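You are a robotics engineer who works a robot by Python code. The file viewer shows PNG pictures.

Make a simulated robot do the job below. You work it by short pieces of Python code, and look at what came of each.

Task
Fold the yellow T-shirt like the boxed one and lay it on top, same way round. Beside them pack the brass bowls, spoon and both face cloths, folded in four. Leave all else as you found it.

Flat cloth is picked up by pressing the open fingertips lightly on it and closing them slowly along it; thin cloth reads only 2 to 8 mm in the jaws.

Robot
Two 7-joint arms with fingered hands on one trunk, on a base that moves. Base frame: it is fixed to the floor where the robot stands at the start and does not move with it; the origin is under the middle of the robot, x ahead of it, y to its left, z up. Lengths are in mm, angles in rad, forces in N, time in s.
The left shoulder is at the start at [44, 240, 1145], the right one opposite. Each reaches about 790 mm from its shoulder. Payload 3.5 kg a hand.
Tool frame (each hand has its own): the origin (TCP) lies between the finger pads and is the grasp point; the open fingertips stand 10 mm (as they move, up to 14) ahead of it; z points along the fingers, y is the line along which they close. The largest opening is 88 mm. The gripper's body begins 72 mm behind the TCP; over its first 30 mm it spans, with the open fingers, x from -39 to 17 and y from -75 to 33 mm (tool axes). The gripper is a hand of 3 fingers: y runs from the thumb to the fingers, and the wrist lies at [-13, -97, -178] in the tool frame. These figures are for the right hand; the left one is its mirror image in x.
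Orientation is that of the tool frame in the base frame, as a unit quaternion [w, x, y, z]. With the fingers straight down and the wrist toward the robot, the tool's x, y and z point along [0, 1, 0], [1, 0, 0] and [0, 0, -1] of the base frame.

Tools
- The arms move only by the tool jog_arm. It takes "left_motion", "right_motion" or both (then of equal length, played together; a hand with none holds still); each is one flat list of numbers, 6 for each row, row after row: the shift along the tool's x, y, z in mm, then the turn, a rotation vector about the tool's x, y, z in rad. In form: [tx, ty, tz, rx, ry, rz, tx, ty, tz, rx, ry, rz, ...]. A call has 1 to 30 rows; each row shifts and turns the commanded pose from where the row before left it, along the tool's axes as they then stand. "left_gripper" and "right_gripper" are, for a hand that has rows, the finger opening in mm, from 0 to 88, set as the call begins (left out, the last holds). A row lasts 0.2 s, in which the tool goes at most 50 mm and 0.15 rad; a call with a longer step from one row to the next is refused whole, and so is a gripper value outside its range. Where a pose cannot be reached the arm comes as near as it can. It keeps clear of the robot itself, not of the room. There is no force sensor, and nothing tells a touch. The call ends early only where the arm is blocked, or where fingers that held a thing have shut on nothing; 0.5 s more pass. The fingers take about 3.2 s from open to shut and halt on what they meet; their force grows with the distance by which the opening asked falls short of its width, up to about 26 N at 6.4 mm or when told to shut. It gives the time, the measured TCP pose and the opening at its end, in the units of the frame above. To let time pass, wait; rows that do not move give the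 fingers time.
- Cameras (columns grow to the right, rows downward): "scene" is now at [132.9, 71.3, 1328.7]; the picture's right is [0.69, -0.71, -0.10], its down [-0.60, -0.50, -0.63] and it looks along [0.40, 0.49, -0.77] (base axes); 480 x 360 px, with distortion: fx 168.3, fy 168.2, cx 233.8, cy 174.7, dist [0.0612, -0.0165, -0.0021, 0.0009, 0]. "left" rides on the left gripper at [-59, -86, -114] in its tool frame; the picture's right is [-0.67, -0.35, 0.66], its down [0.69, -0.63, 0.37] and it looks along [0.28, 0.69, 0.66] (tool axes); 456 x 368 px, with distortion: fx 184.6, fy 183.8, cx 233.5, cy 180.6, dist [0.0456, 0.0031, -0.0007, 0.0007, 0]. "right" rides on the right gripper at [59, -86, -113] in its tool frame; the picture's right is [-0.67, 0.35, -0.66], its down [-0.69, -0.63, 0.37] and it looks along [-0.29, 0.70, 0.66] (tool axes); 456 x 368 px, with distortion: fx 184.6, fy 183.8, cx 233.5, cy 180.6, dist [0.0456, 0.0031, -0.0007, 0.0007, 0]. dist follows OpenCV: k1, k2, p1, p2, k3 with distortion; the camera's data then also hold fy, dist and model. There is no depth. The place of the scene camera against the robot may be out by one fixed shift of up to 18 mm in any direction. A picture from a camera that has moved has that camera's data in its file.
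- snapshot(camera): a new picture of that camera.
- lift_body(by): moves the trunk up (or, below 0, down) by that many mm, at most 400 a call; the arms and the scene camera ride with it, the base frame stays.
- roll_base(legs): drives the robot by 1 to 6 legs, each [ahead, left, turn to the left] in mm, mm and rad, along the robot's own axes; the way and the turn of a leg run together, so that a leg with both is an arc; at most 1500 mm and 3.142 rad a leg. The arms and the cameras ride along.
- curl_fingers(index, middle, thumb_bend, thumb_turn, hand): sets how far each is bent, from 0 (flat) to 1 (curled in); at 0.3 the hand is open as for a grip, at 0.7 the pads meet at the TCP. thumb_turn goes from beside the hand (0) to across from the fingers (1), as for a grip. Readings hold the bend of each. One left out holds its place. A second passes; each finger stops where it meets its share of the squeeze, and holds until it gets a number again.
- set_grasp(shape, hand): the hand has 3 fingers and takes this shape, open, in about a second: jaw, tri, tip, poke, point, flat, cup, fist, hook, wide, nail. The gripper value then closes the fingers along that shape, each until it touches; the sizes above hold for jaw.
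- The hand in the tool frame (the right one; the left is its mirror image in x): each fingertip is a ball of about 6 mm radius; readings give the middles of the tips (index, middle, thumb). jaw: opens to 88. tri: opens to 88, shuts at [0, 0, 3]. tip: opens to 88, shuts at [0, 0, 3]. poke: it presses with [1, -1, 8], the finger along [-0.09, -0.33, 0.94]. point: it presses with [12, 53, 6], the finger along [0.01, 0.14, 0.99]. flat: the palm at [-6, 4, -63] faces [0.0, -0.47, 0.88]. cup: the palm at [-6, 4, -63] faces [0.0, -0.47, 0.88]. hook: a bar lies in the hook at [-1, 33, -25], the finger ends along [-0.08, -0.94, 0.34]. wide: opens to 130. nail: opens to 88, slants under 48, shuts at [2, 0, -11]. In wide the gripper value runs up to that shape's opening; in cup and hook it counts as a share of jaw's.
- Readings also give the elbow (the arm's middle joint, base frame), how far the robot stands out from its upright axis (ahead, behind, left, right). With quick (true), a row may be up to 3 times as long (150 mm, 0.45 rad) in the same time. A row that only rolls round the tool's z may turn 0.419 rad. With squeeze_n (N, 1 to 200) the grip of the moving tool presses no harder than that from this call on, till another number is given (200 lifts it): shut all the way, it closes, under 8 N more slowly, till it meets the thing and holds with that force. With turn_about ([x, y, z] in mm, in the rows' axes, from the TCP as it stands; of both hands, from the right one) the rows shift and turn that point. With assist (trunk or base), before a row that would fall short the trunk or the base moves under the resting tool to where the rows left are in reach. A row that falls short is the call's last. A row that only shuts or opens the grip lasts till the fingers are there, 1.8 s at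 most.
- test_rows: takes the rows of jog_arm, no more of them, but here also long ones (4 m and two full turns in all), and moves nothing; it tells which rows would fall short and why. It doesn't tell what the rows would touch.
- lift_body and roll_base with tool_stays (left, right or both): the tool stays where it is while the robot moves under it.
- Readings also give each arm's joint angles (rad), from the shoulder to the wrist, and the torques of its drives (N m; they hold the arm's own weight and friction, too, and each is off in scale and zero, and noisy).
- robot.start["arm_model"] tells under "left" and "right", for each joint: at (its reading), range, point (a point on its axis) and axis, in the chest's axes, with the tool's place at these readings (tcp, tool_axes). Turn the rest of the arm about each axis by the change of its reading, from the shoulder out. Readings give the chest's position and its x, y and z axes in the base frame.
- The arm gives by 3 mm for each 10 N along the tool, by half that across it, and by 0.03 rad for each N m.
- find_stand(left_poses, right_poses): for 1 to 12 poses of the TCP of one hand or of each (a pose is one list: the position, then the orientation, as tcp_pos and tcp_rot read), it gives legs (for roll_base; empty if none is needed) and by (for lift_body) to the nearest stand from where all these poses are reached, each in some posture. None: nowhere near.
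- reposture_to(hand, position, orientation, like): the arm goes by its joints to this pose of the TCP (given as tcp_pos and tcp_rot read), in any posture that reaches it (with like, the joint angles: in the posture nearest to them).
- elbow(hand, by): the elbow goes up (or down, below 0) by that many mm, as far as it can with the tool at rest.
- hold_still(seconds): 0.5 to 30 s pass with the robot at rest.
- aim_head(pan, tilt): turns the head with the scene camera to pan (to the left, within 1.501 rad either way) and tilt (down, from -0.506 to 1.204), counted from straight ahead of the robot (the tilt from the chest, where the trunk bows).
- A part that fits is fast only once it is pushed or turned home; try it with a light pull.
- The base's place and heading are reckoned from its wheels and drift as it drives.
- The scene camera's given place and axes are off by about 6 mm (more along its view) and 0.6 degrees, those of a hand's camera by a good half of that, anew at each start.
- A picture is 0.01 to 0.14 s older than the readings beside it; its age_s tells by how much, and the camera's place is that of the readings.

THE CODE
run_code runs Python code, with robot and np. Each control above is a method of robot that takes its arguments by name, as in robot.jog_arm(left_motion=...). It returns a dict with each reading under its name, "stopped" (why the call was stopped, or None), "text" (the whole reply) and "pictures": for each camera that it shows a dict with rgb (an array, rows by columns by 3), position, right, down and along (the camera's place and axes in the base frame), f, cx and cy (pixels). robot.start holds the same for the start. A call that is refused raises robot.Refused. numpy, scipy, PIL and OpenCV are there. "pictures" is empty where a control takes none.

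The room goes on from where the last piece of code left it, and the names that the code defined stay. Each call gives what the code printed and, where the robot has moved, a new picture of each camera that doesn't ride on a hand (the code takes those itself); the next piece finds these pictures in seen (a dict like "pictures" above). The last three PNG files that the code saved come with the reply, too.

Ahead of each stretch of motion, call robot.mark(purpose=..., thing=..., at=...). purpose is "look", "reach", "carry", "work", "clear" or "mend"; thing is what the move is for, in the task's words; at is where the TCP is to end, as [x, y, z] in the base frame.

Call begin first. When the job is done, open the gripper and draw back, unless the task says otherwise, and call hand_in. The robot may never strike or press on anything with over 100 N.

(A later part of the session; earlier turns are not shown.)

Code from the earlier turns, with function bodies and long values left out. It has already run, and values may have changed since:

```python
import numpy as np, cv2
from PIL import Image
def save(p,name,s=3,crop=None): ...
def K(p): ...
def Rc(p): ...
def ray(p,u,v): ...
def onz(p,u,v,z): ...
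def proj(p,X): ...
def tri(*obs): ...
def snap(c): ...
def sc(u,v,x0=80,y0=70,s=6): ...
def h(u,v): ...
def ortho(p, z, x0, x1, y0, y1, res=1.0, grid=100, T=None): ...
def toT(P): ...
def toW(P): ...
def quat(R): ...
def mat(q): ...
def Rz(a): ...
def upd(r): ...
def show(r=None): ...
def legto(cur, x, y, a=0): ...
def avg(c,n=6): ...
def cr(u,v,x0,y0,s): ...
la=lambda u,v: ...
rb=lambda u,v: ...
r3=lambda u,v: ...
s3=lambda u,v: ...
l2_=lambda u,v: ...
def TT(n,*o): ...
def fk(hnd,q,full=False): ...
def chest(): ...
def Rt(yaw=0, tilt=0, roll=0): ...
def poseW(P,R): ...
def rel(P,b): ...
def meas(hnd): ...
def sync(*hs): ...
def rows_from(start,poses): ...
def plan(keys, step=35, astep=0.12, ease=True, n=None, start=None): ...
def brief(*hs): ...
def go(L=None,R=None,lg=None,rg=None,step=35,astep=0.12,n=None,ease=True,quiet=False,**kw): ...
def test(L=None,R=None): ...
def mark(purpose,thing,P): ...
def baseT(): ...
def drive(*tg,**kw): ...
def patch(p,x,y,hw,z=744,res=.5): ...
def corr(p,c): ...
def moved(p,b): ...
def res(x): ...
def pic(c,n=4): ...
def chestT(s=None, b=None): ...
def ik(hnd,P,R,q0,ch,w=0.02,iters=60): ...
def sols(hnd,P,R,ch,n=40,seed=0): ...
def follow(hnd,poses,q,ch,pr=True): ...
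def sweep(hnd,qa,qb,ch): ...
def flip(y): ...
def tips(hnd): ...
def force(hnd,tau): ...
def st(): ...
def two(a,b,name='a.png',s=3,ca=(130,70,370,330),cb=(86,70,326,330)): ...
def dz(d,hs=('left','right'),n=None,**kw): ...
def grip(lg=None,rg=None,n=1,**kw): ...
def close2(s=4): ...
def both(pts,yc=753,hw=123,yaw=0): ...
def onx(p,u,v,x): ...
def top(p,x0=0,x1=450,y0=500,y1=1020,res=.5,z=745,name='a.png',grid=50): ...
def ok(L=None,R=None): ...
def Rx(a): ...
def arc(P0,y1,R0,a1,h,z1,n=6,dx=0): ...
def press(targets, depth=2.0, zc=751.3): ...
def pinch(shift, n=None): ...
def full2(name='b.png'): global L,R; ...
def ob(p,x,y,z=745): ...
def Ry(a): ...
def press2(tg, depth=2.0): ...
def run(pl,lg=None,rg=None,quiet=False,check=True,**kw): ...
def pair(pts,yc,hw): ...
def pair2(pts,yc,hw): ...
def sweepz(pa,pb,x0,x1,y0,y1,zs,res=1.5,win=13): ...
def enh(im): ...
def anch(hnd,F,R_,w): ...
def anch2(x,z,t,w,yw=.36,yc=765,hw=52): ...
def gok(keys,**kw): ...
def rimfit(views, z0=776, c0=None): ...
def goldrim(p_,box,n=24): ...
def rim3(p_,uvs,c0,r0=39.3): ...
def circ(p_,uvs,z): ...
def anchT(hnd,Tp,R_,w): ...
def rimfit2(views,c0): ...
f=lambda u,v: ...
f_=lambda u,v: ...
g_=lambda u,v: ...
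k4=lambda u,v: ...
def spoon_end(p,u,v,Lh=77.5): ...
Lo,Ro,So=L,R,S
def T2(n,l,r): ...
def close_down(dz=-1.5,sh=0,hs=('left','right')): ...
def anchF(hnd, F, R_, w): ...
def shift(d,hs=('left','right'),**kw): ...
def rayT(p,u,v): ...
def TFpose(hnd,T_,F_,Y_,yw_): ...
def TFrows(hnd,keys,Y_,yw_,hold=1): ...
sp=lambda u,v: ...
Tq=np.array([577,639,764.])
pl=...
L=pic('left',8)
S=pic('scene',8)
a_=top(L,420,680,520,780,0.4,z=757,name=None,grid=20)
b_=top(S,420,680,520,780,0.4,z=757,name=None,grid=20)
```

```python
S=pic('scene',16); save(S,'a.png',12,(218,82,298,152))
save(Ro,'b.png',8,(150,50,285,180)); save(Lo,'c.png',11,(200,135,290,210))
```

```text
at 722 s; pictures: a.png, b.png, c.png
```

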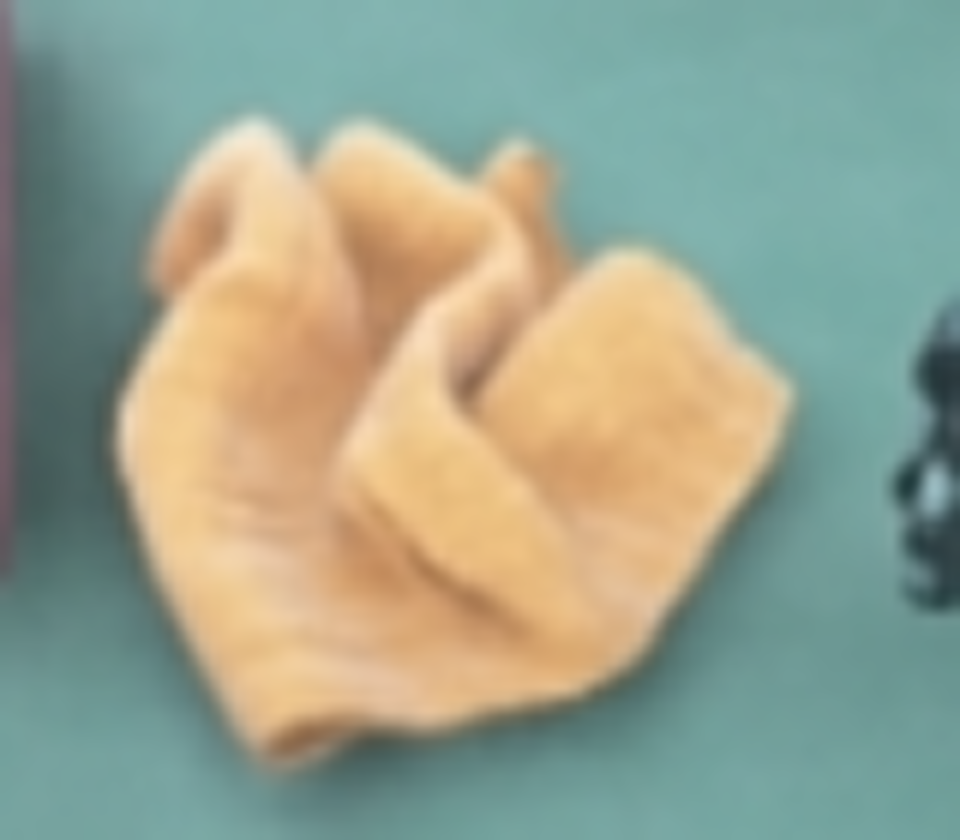

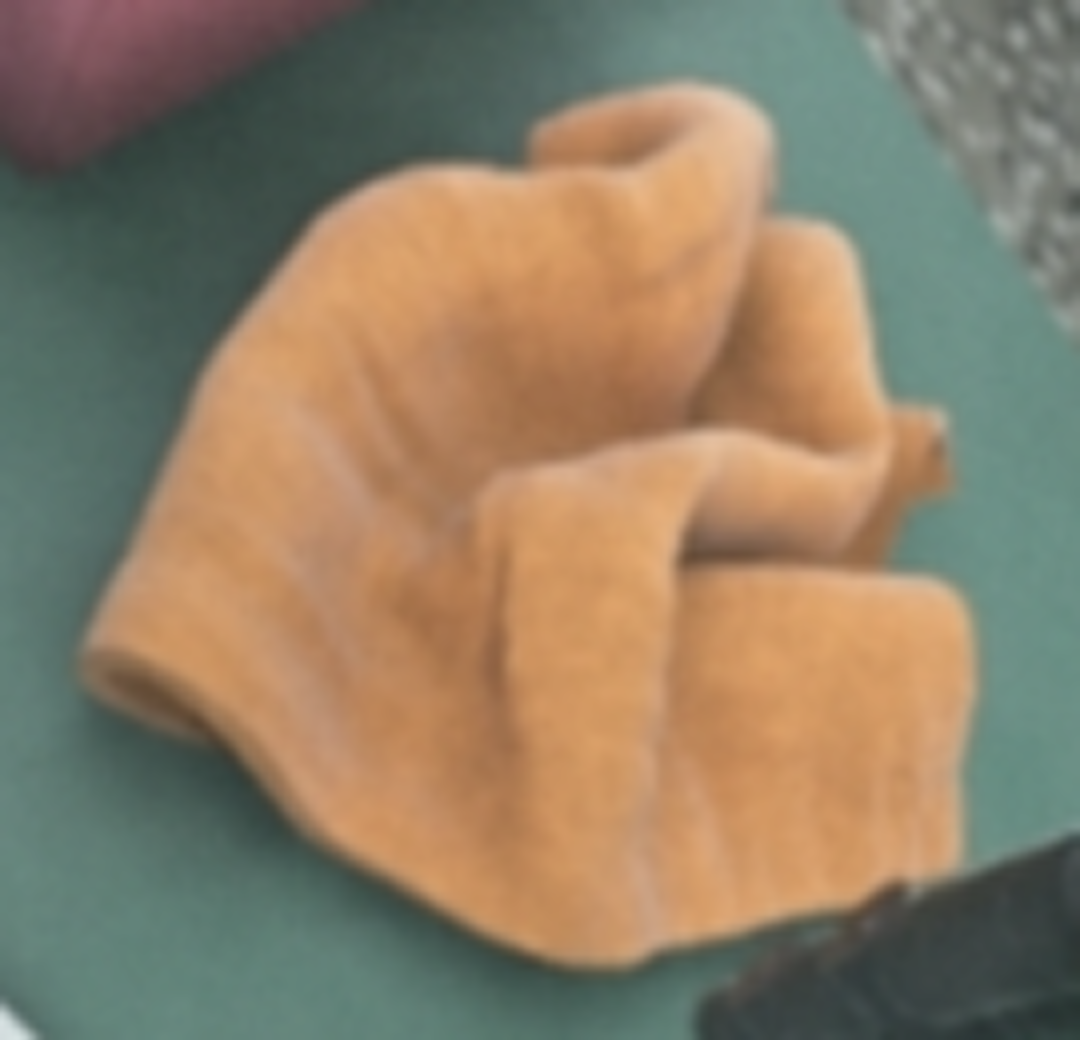

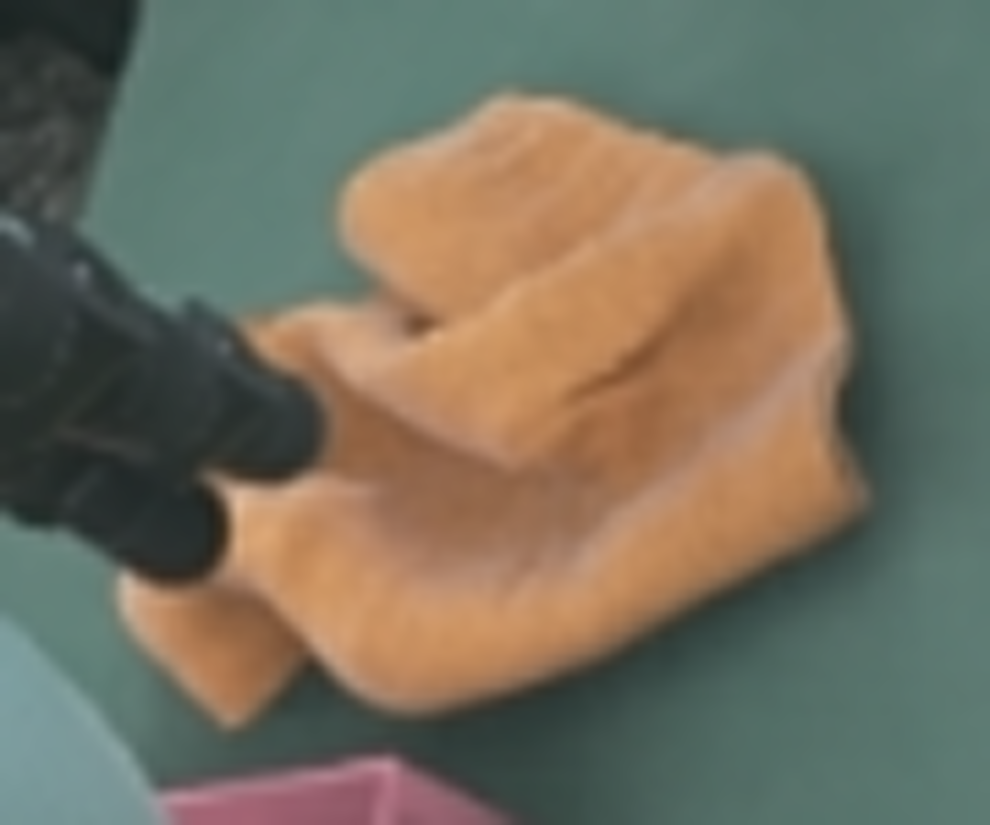

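```python
mark('reach','orange face cloth',(455,225,752))
go([((500,540,890),Rt(-.4,.0)),((470,430,865),Rt(-.6,.0))],[((370,205,840),Rt(1.0,.15)),((440,200,825),Rt(.9,.1))],lg=36,rg=36,step=30)
L=pic('left',10);R=pic('right',10); two(L,R,'c.png',s=2,ca=(0,0,456,368),cb=(0,0,456,368))
a_=top(L,320,600,170,450,0.35,z=752,name=None,grid=20); b_=top(R,320,600,170,450,0.35,z=752,name=None,grid=20); Image.fromarray(np.hstack([a_,b_])).save('a.png')
```

```text
left [470.2 430.4 865. ] err [0.2 0.4 0. ] 0.006 grip 36.4 q [2.007, 0.819, -1.321, 1.255, 1.85, -1.199, 0.658] el [ 187.  696. 1024.]
right [440.1 199.4 824.3] err [ 0.1 -0.6 -0.7] 0.002 grip 36.8 q [1.534, 1.136, -0.873, 1.478, 1.988, -1.197, 0.059] el [134. -50. 949.]
at 725 s; pictures: scene, c.png, a.png
```

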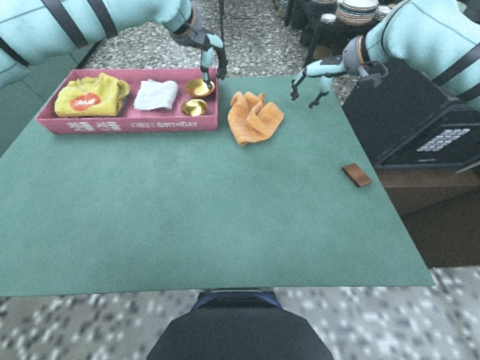

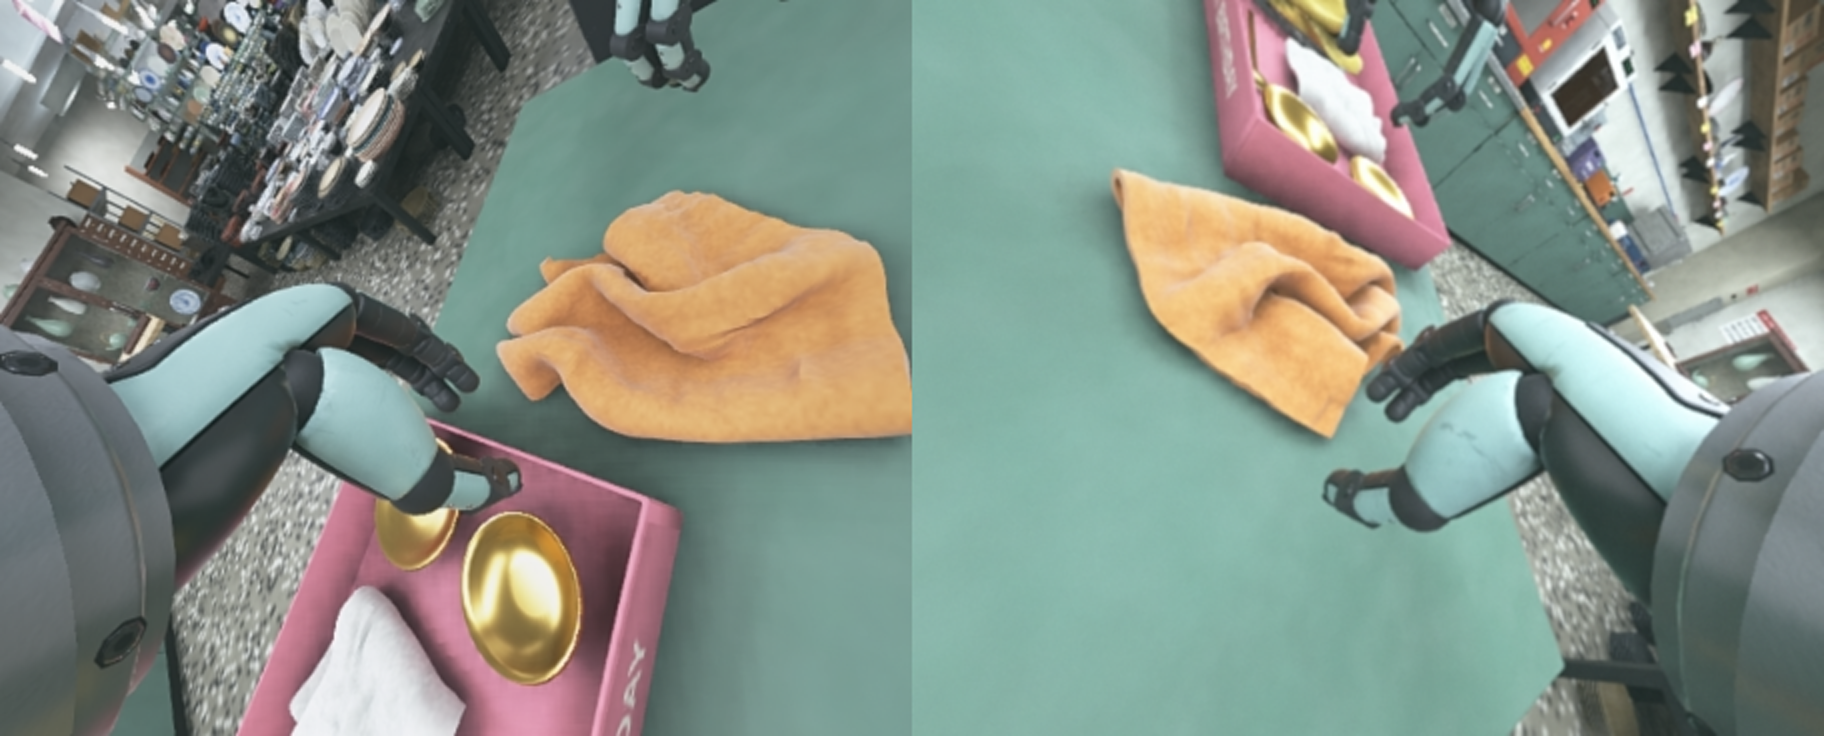

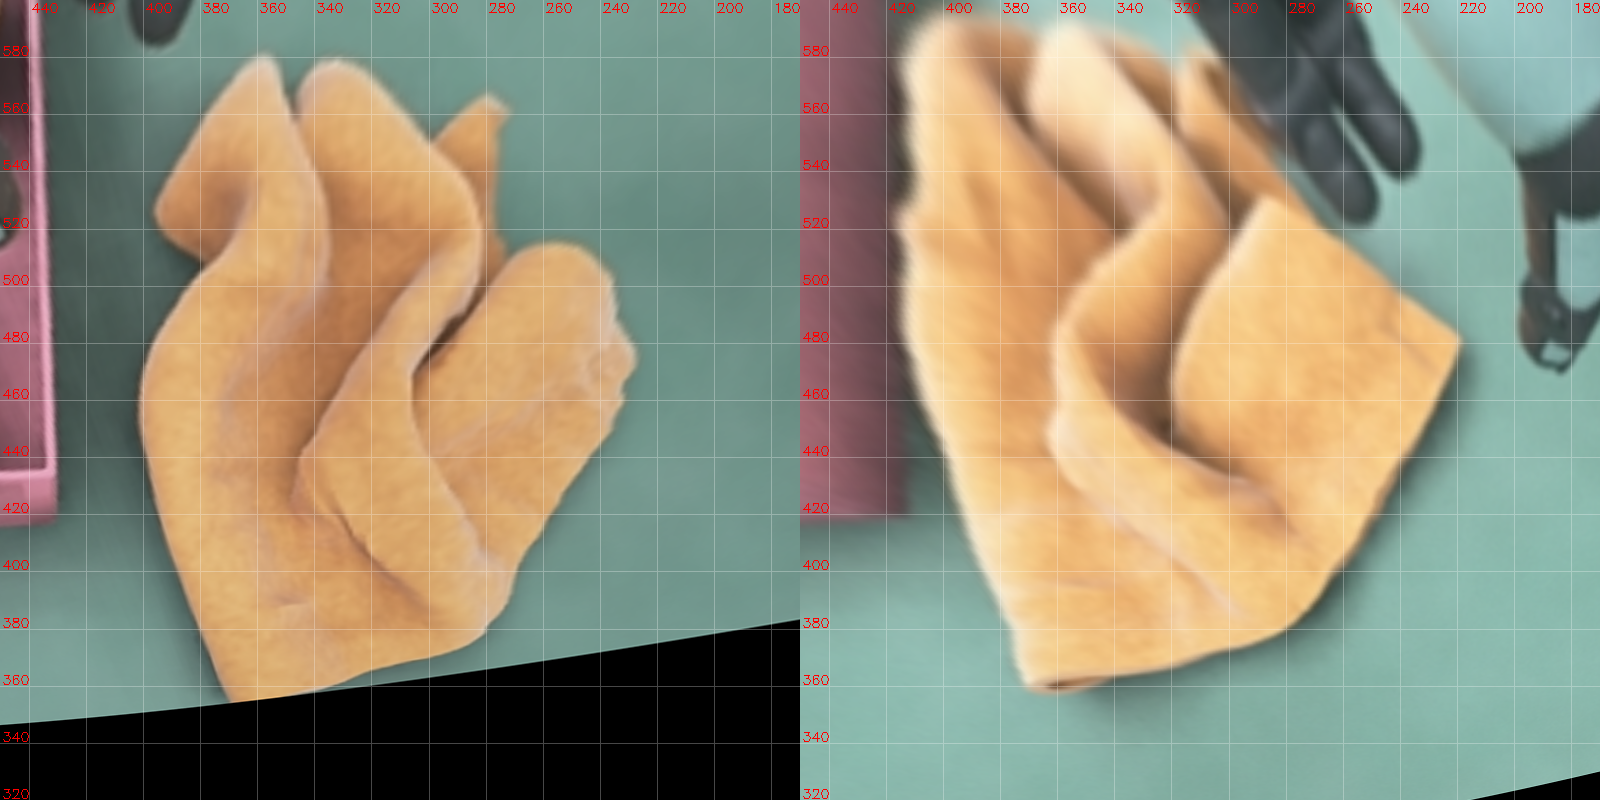

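```python
T2('B',(683,192),(1332,436))
mark('reach','orange face cloth',(478,233,752))
go([((410,370,835),Rt(-.25,.08)),((368,324,790),Rt(0.05,.13))],[((460,215,808),Rt(1.2,.12)),((476,228,785),Rt(1.45,.13))],step=25)
L=pic('left',8);R=pic('right',8); two(L,R,'c.png',s=4,ca=(150,110,370,330),cb=(106,110,326,330))
a_=top(L,320,440,270,390,0.15,z=746,name=None,grid=10); b_=top(R,420,540,180,300,0.15,z=746,name=None,grid=10); Image.fromarray(np.hstack([a_,b_])).save('a.png')
print(tips('left').round(1),tips('right').round(1))
```

```text
B [477.5 221.4 747.8] [7.1, 7.1]
left [368.1 324.2 789.8] err [ 0.1  0.2 -0.2] 0.003 grip 36.4 q [2.166, 0.532, -1.649, 1.648, 1.459, -1.588, 2.262] el [ 196.  603. 1042.]
right [476.5 227.6 785. ] err [ 0.5 -0.4  0. ] 0.006 grip 36.8 q [1.637, 0.744, -0.775, 0.752, 2.375, -1.662, -0.681] el [189.  53. 928.]
[[392.7 320.9 790.3]
 [392.5 334.4 790.2]
 [343.6 323.4 784.7]] [[474.4 252.6 785.2]
 [488.3 251.1 785.2]
 [473.7 203.3 779.7]]
at 727 s; pictures: scene, c.png, a.png
```

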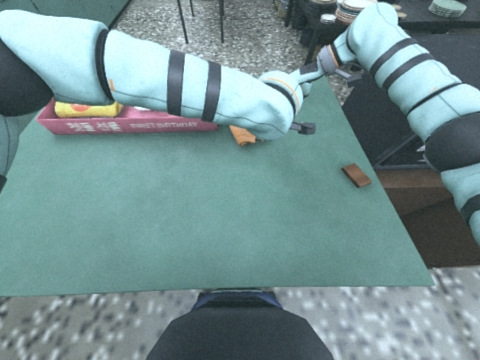

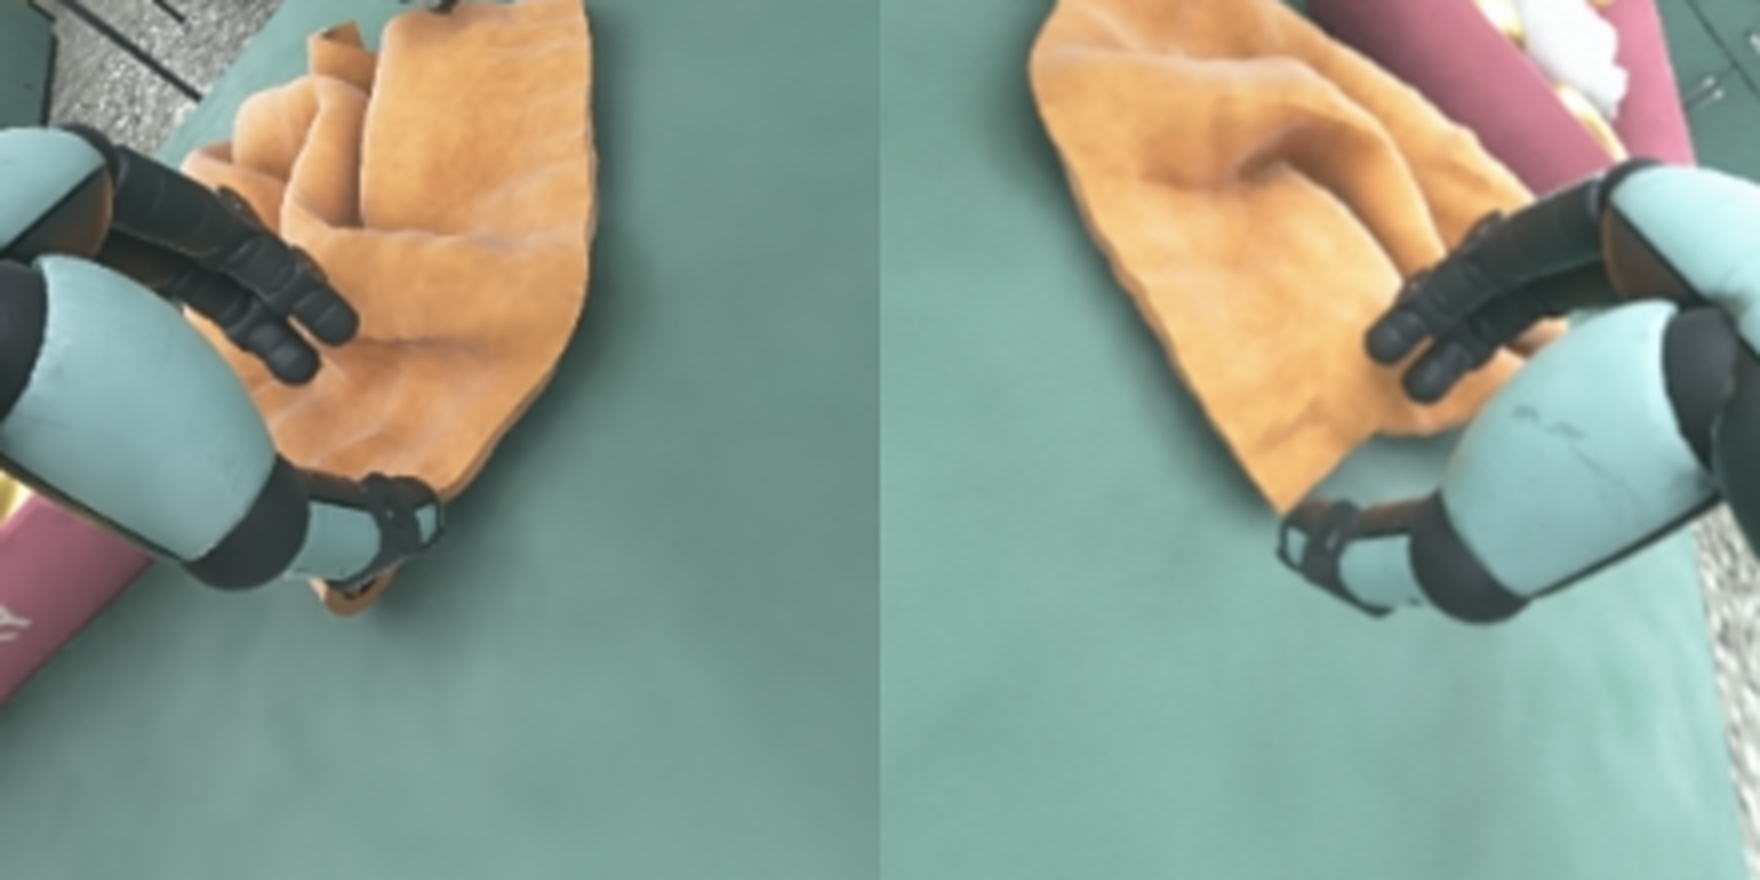

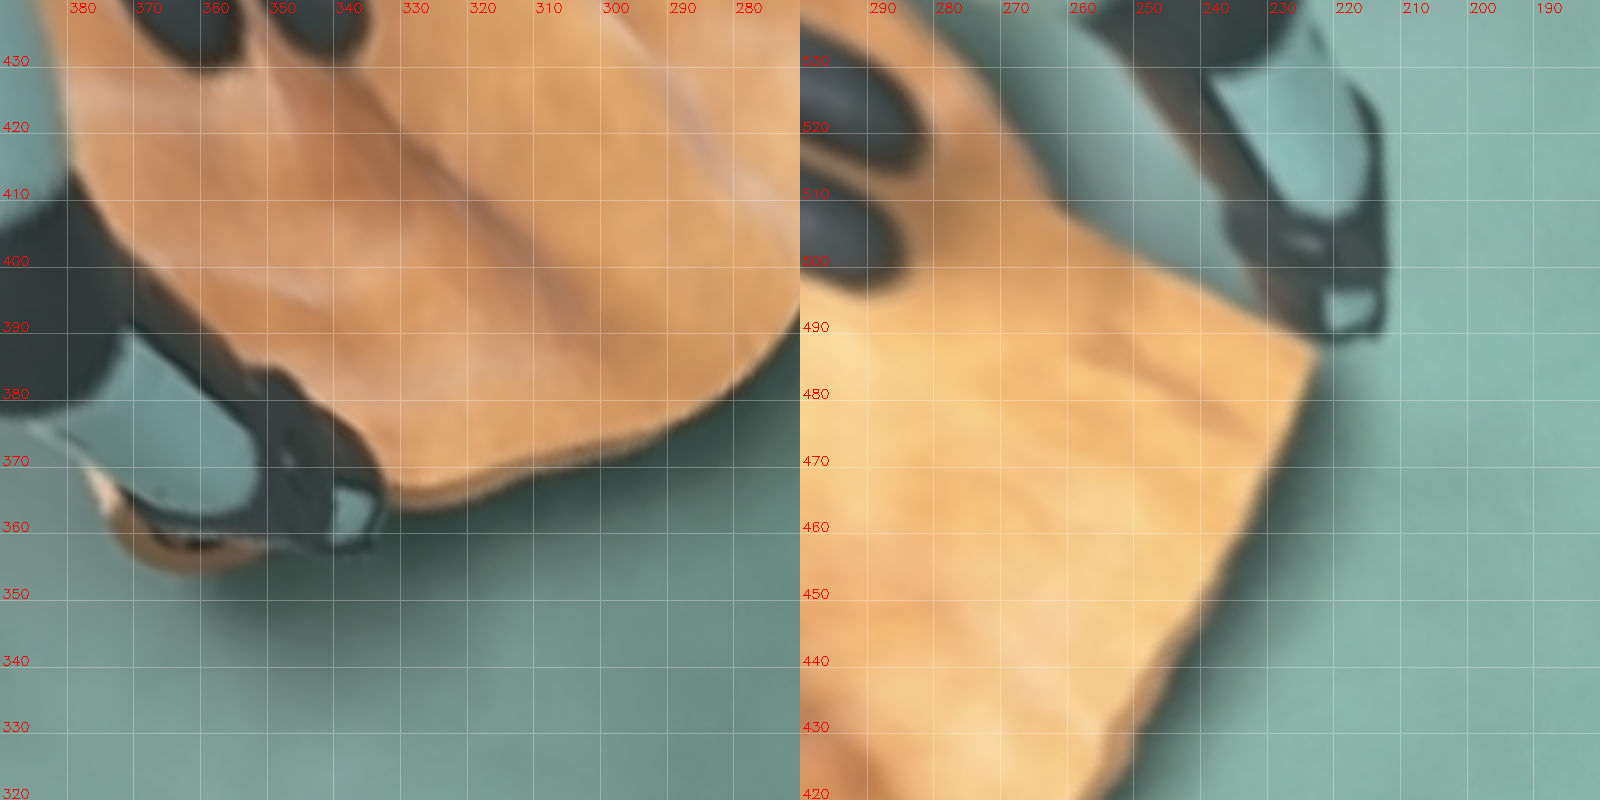

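```python
RL,RR=Rt(0.1,.13),Rt(1.4,.12)
go([((374,322,764),RL)],[((480,231,764),RR)],lg=31,rg=33,step=10,quiet=True)
press2({'left':(374,322,RL),'right':(480,231,RR)},depth=2.5); st()
close_down(dz=-1.8,sh=-11); st()
mark('work','orange face cloth',(330,240,1010))
shift((-4,-2,35),step=12,quiet=True); st()
L=pic('left',6);R=pic('right',6); two(L,R,'c.png',s=4,ca=(150,110,370,330),cb=(106,110,326,330))
```

```text
left [373.3 321.3 753.1] err [-0.7 -0.   2.5] g 29.6 tipz [752.2 751.4 747.9] tau [11.49, 4.24, 3.76, -0.12, 0.17, 0.04] bend [0.55, 0.56, 0.56, 1.0]
right [479.4 230.8 753.2] err [-0.4 -0.4  2. ] g 31.8 tipz [753.2 752.1 748.3] tau [12.04, 4.49, 1.77, 1.73, -0.09, -0.27] bend [0.55, 0.55, 0.56, 1.0]
left [362.9 320.4 752.3] err [-0.3  0.1  3.5] g 0.0 tipz [749.4 748.3 748.6] tau [10.9, 3.18, 2.97, 0.48, 0.59, 0.28] bend [0.67, 0.71, 0.7, 1.0]
right [478.1 222.  752.1] err [0.2 1.5 2.7] g 0.0 tipz [751.1 748.7 750.3] tau [11.06, 6.39, 1.25, 1.55, -0.65, -0.41] bend [0.64, 0.73, 0.7, 1.0]
left [359.2 319.  783.5] err [ 0.   0.7 -0.3] g 0.0 tipz [780.6 779.5 779.4] tau [15.18, 4.57, 5.44, -0.6, -0.31, -0.3] bend [0.67, 0.71, 0.7, 1.0]
right [474.  218.6 783.8] err [ 0.   0.2 -0.6] g 0.0 tipz [784.4 783.6 791.7] tau [14.73, 7.02, 3.29, 2.05, 0.33, 0.25] bend [0.73, 0.74, 0.7, 1.0]
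at 737 s; pictures: scene, c.png
```

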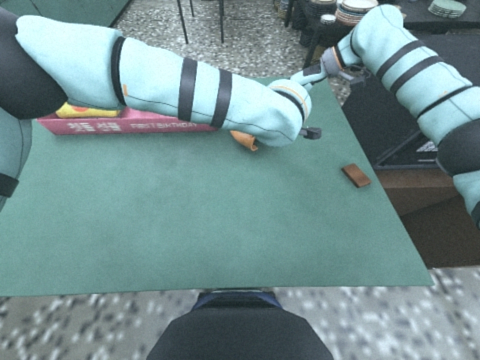

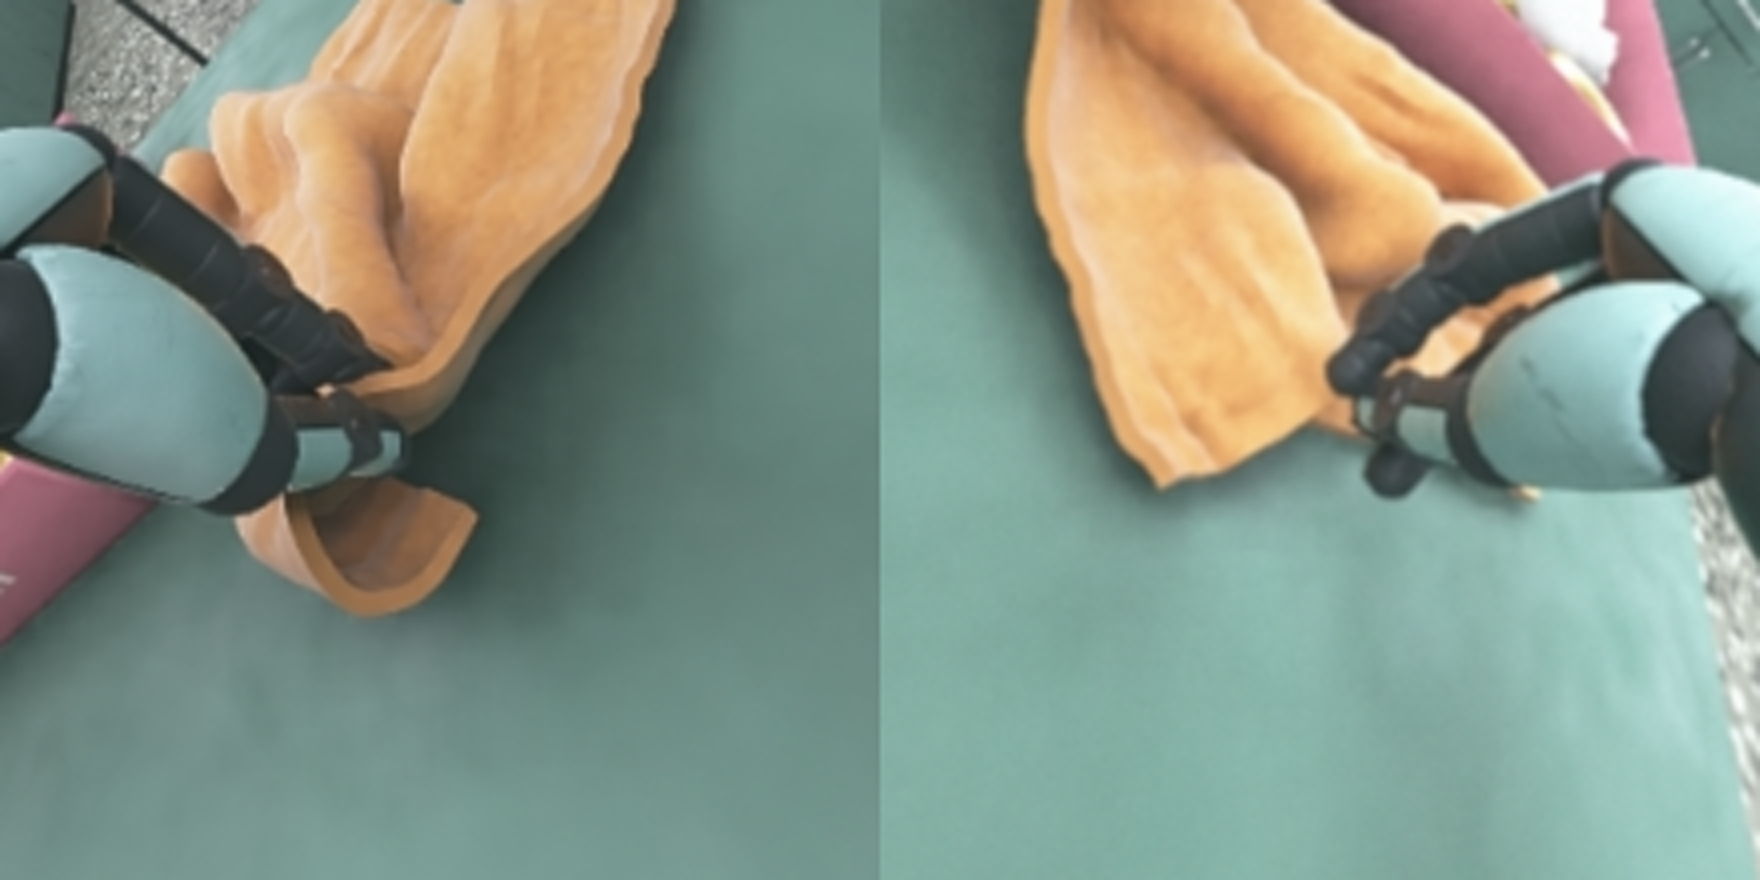

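```python
mark('work','orange face cloth',(330,310,860))
go([((345,318,825),Rt(0.0,.13)),((330,318,865),Rt(-.15,.13))],[((455,180,805),Rt(1.3,.15)),((420,140,820),Rt(1.2,.2))],rg=36,step=16)
full2('c.png')
```

```text
left [330.1 318.1 865.3] err [0.1 0.1 0.3] 0.002 grip 0.0 q [2.265, 0.658, -1.538, 1.813, 1.559, -1.573, 2.086] el [ 184.  631. 1084.]
right [420.  140.5 819.5] err [-0.   0.5 -0.5] 0.006 grip 36.8 q [1.36, 1.178, -0.677, 1.342, 2.381, -1.384, -0.463] el [110. -72. 929.]
at 739 s; pictures: scene, c.png
```

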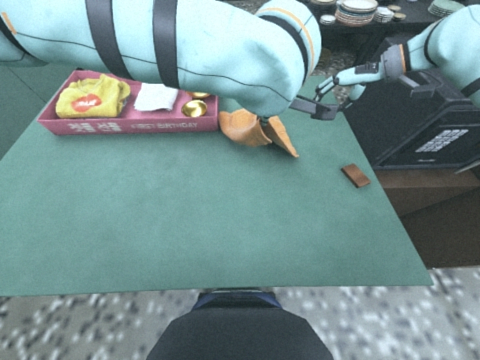

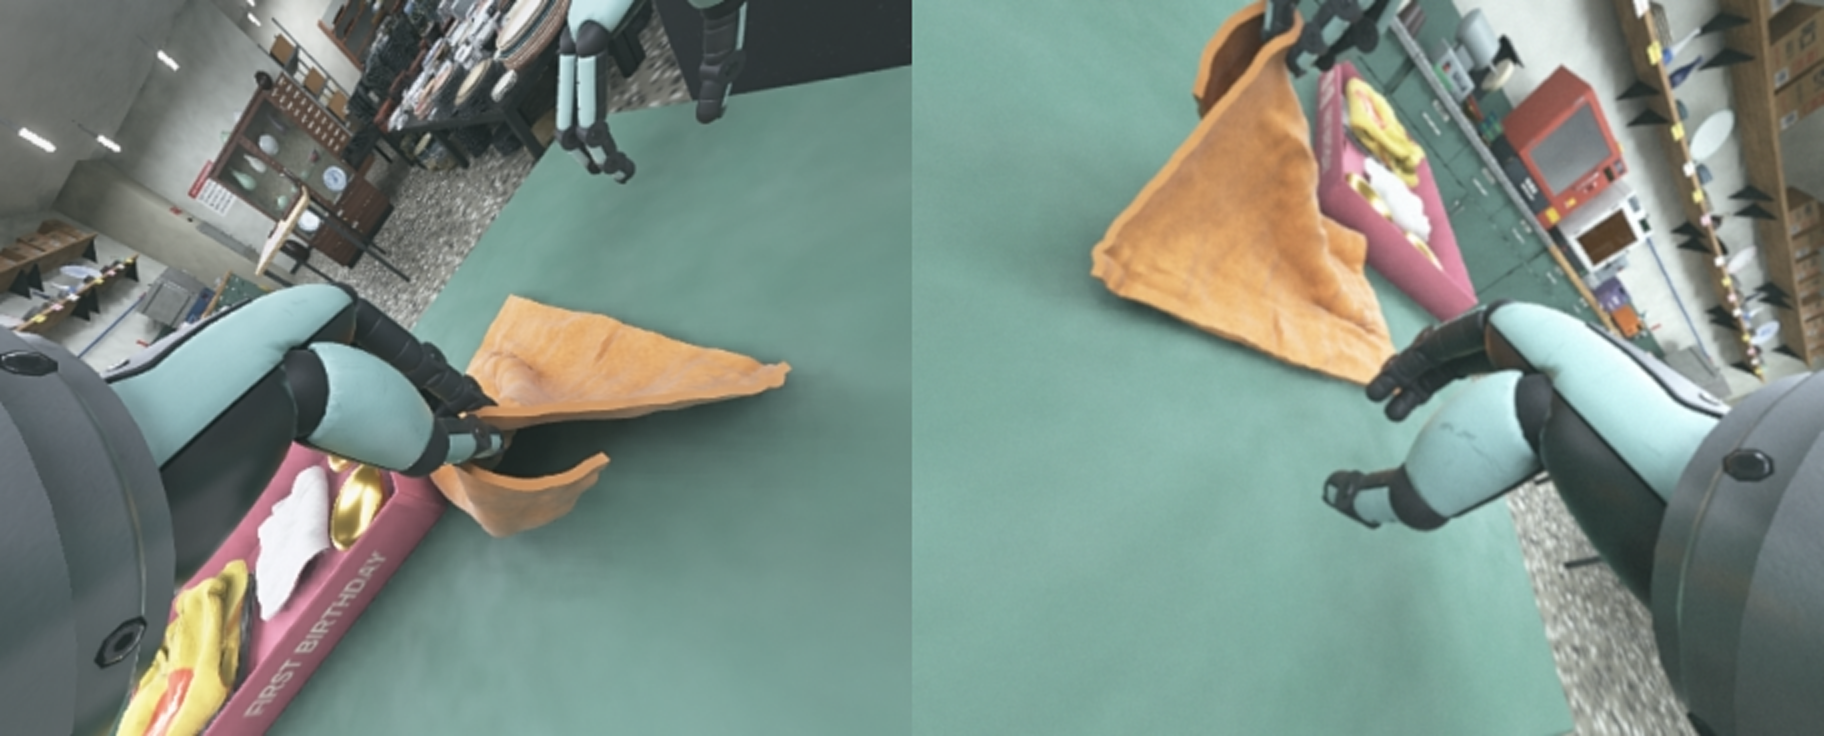

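```python
mark('mend','orange face cloth',(325,215,752))
go([((330,335,830),Rt(-.3,.2)),((330,355,790),Rt(-.45,.3))],[((370,150,815),Rt(1.0,.15)),((315,195,795),Rt(.75,.13))],step=16)
L=pic('left',8);R=pic('right',8); two(L,R,'c.png',s=2,ca=(0,0,456,368),cb=(0,0,456,368))
a_=top(L,260,420,160,320,0.2,z=746,name=None,grid=10); b_=top(R,260,420,160,320,0.2,z=746,name=None,grid=10); Image.fromarray(np.hstack([a_,b_])).save('a.png')
```

```text
left [330.3 355.7 790.4] err [0.3 0.7 0.4] 0.005 grip 0.0 q [1.969, 0.848, -1.555, 2.061, 0.948, -1.286, 1.92] el [ 186.  708. 1009.]
right [315.5 195.1 794.1] err [ 0.5  0.1 -0.9] 0.004 grip 36.8 q [1.264, 1.463, -0.817, 2.135, 1.59, -0.955, 0.588] el [  53. -119.  962.]
at 742 s; pictures: scene, c.png, a.png
```

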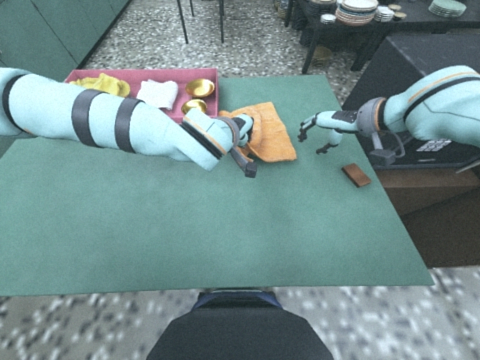

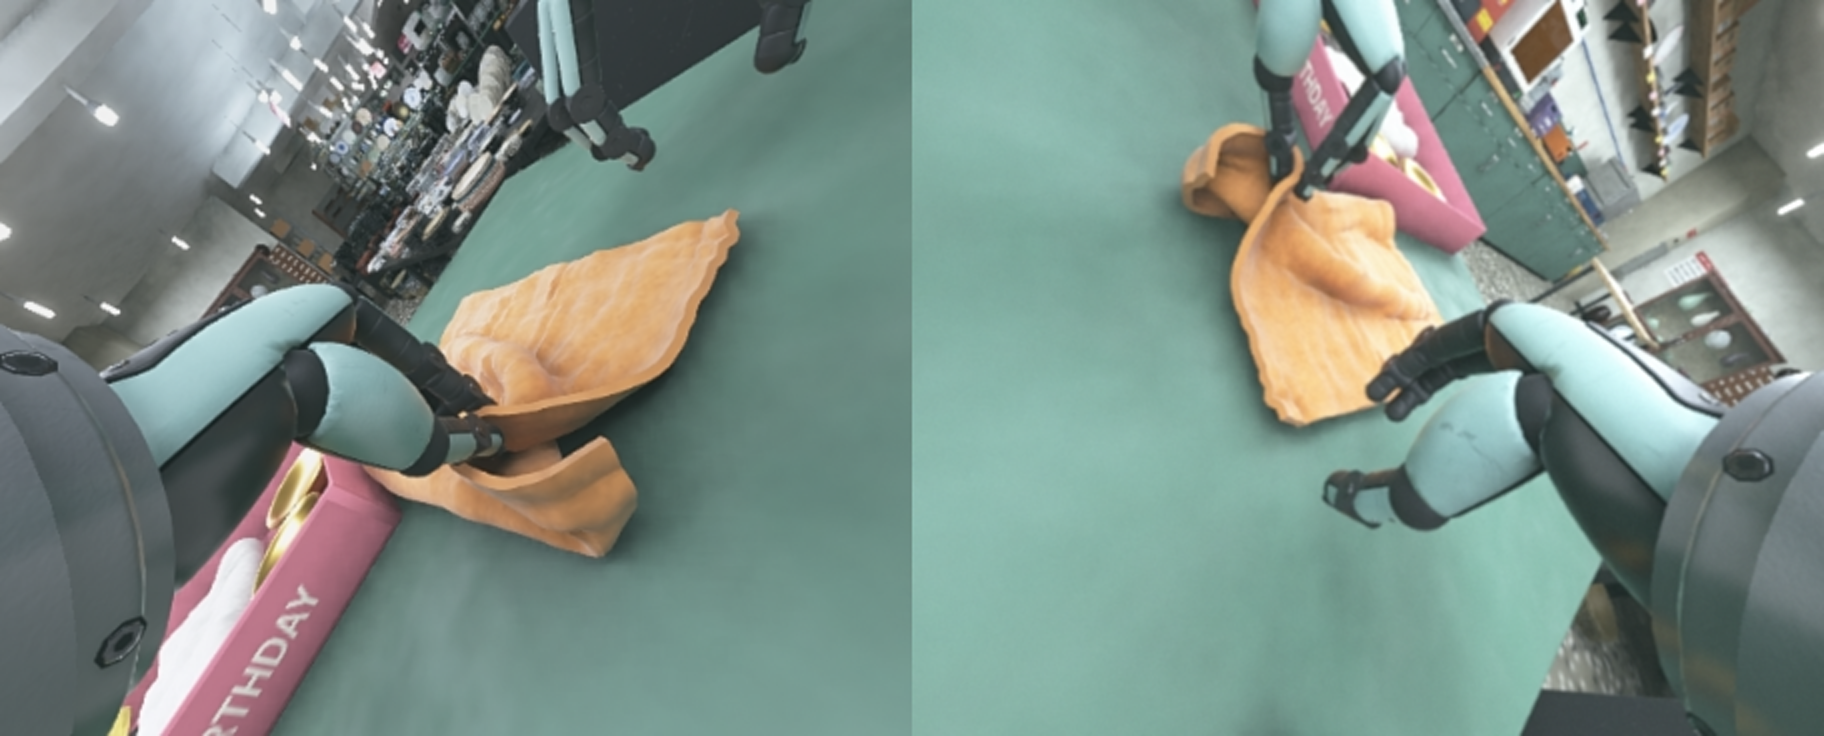

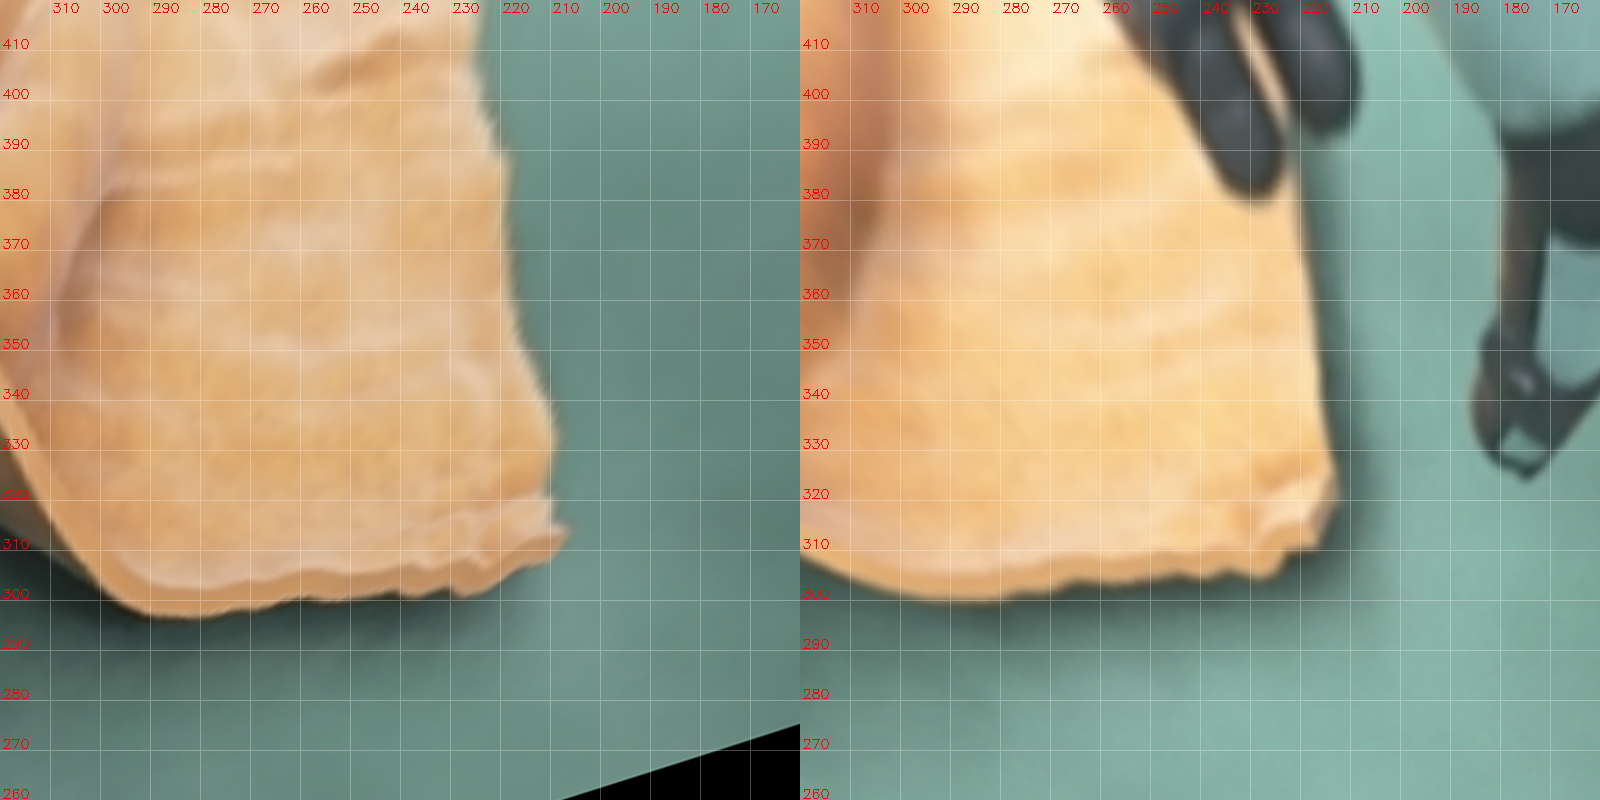

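```python
S=pic('scene'); save(S,'c.png',3)
top(S,150,700,0,550,0.6,z=745,name='a.png')
full2('b.png'); brief(); print(tips('right').round(1)); print(tips('left').round(1))
```

```text
left [330.3 355.7 790.4] err [0.3 0.7 0.4] 0.005 grip 0.0 q [1.969, 0.848, -1.555, 2.061, 0.948, -1.286, 1.92] el [ 186.  708. 1009.]
right [315.5 195.1 794.1] err [ 0.5  0.1 -0.9] 0.004 grip 36.8 q [1.264, 1.463, -0.817, 2.135, 1.59, -0.955, 0.588] el [  53. -119.  962.]
[[329.9 214.7 794.4]
 [339.6 205.3 794. ]
 [297.5 178.5 788.9]]
[[332.5 346.9 788. ]
 [335.6 363.9 787.2]
 [323.5 358.3 785.5]]
at 742 s; pictures: c.png, a.png, b.png
```

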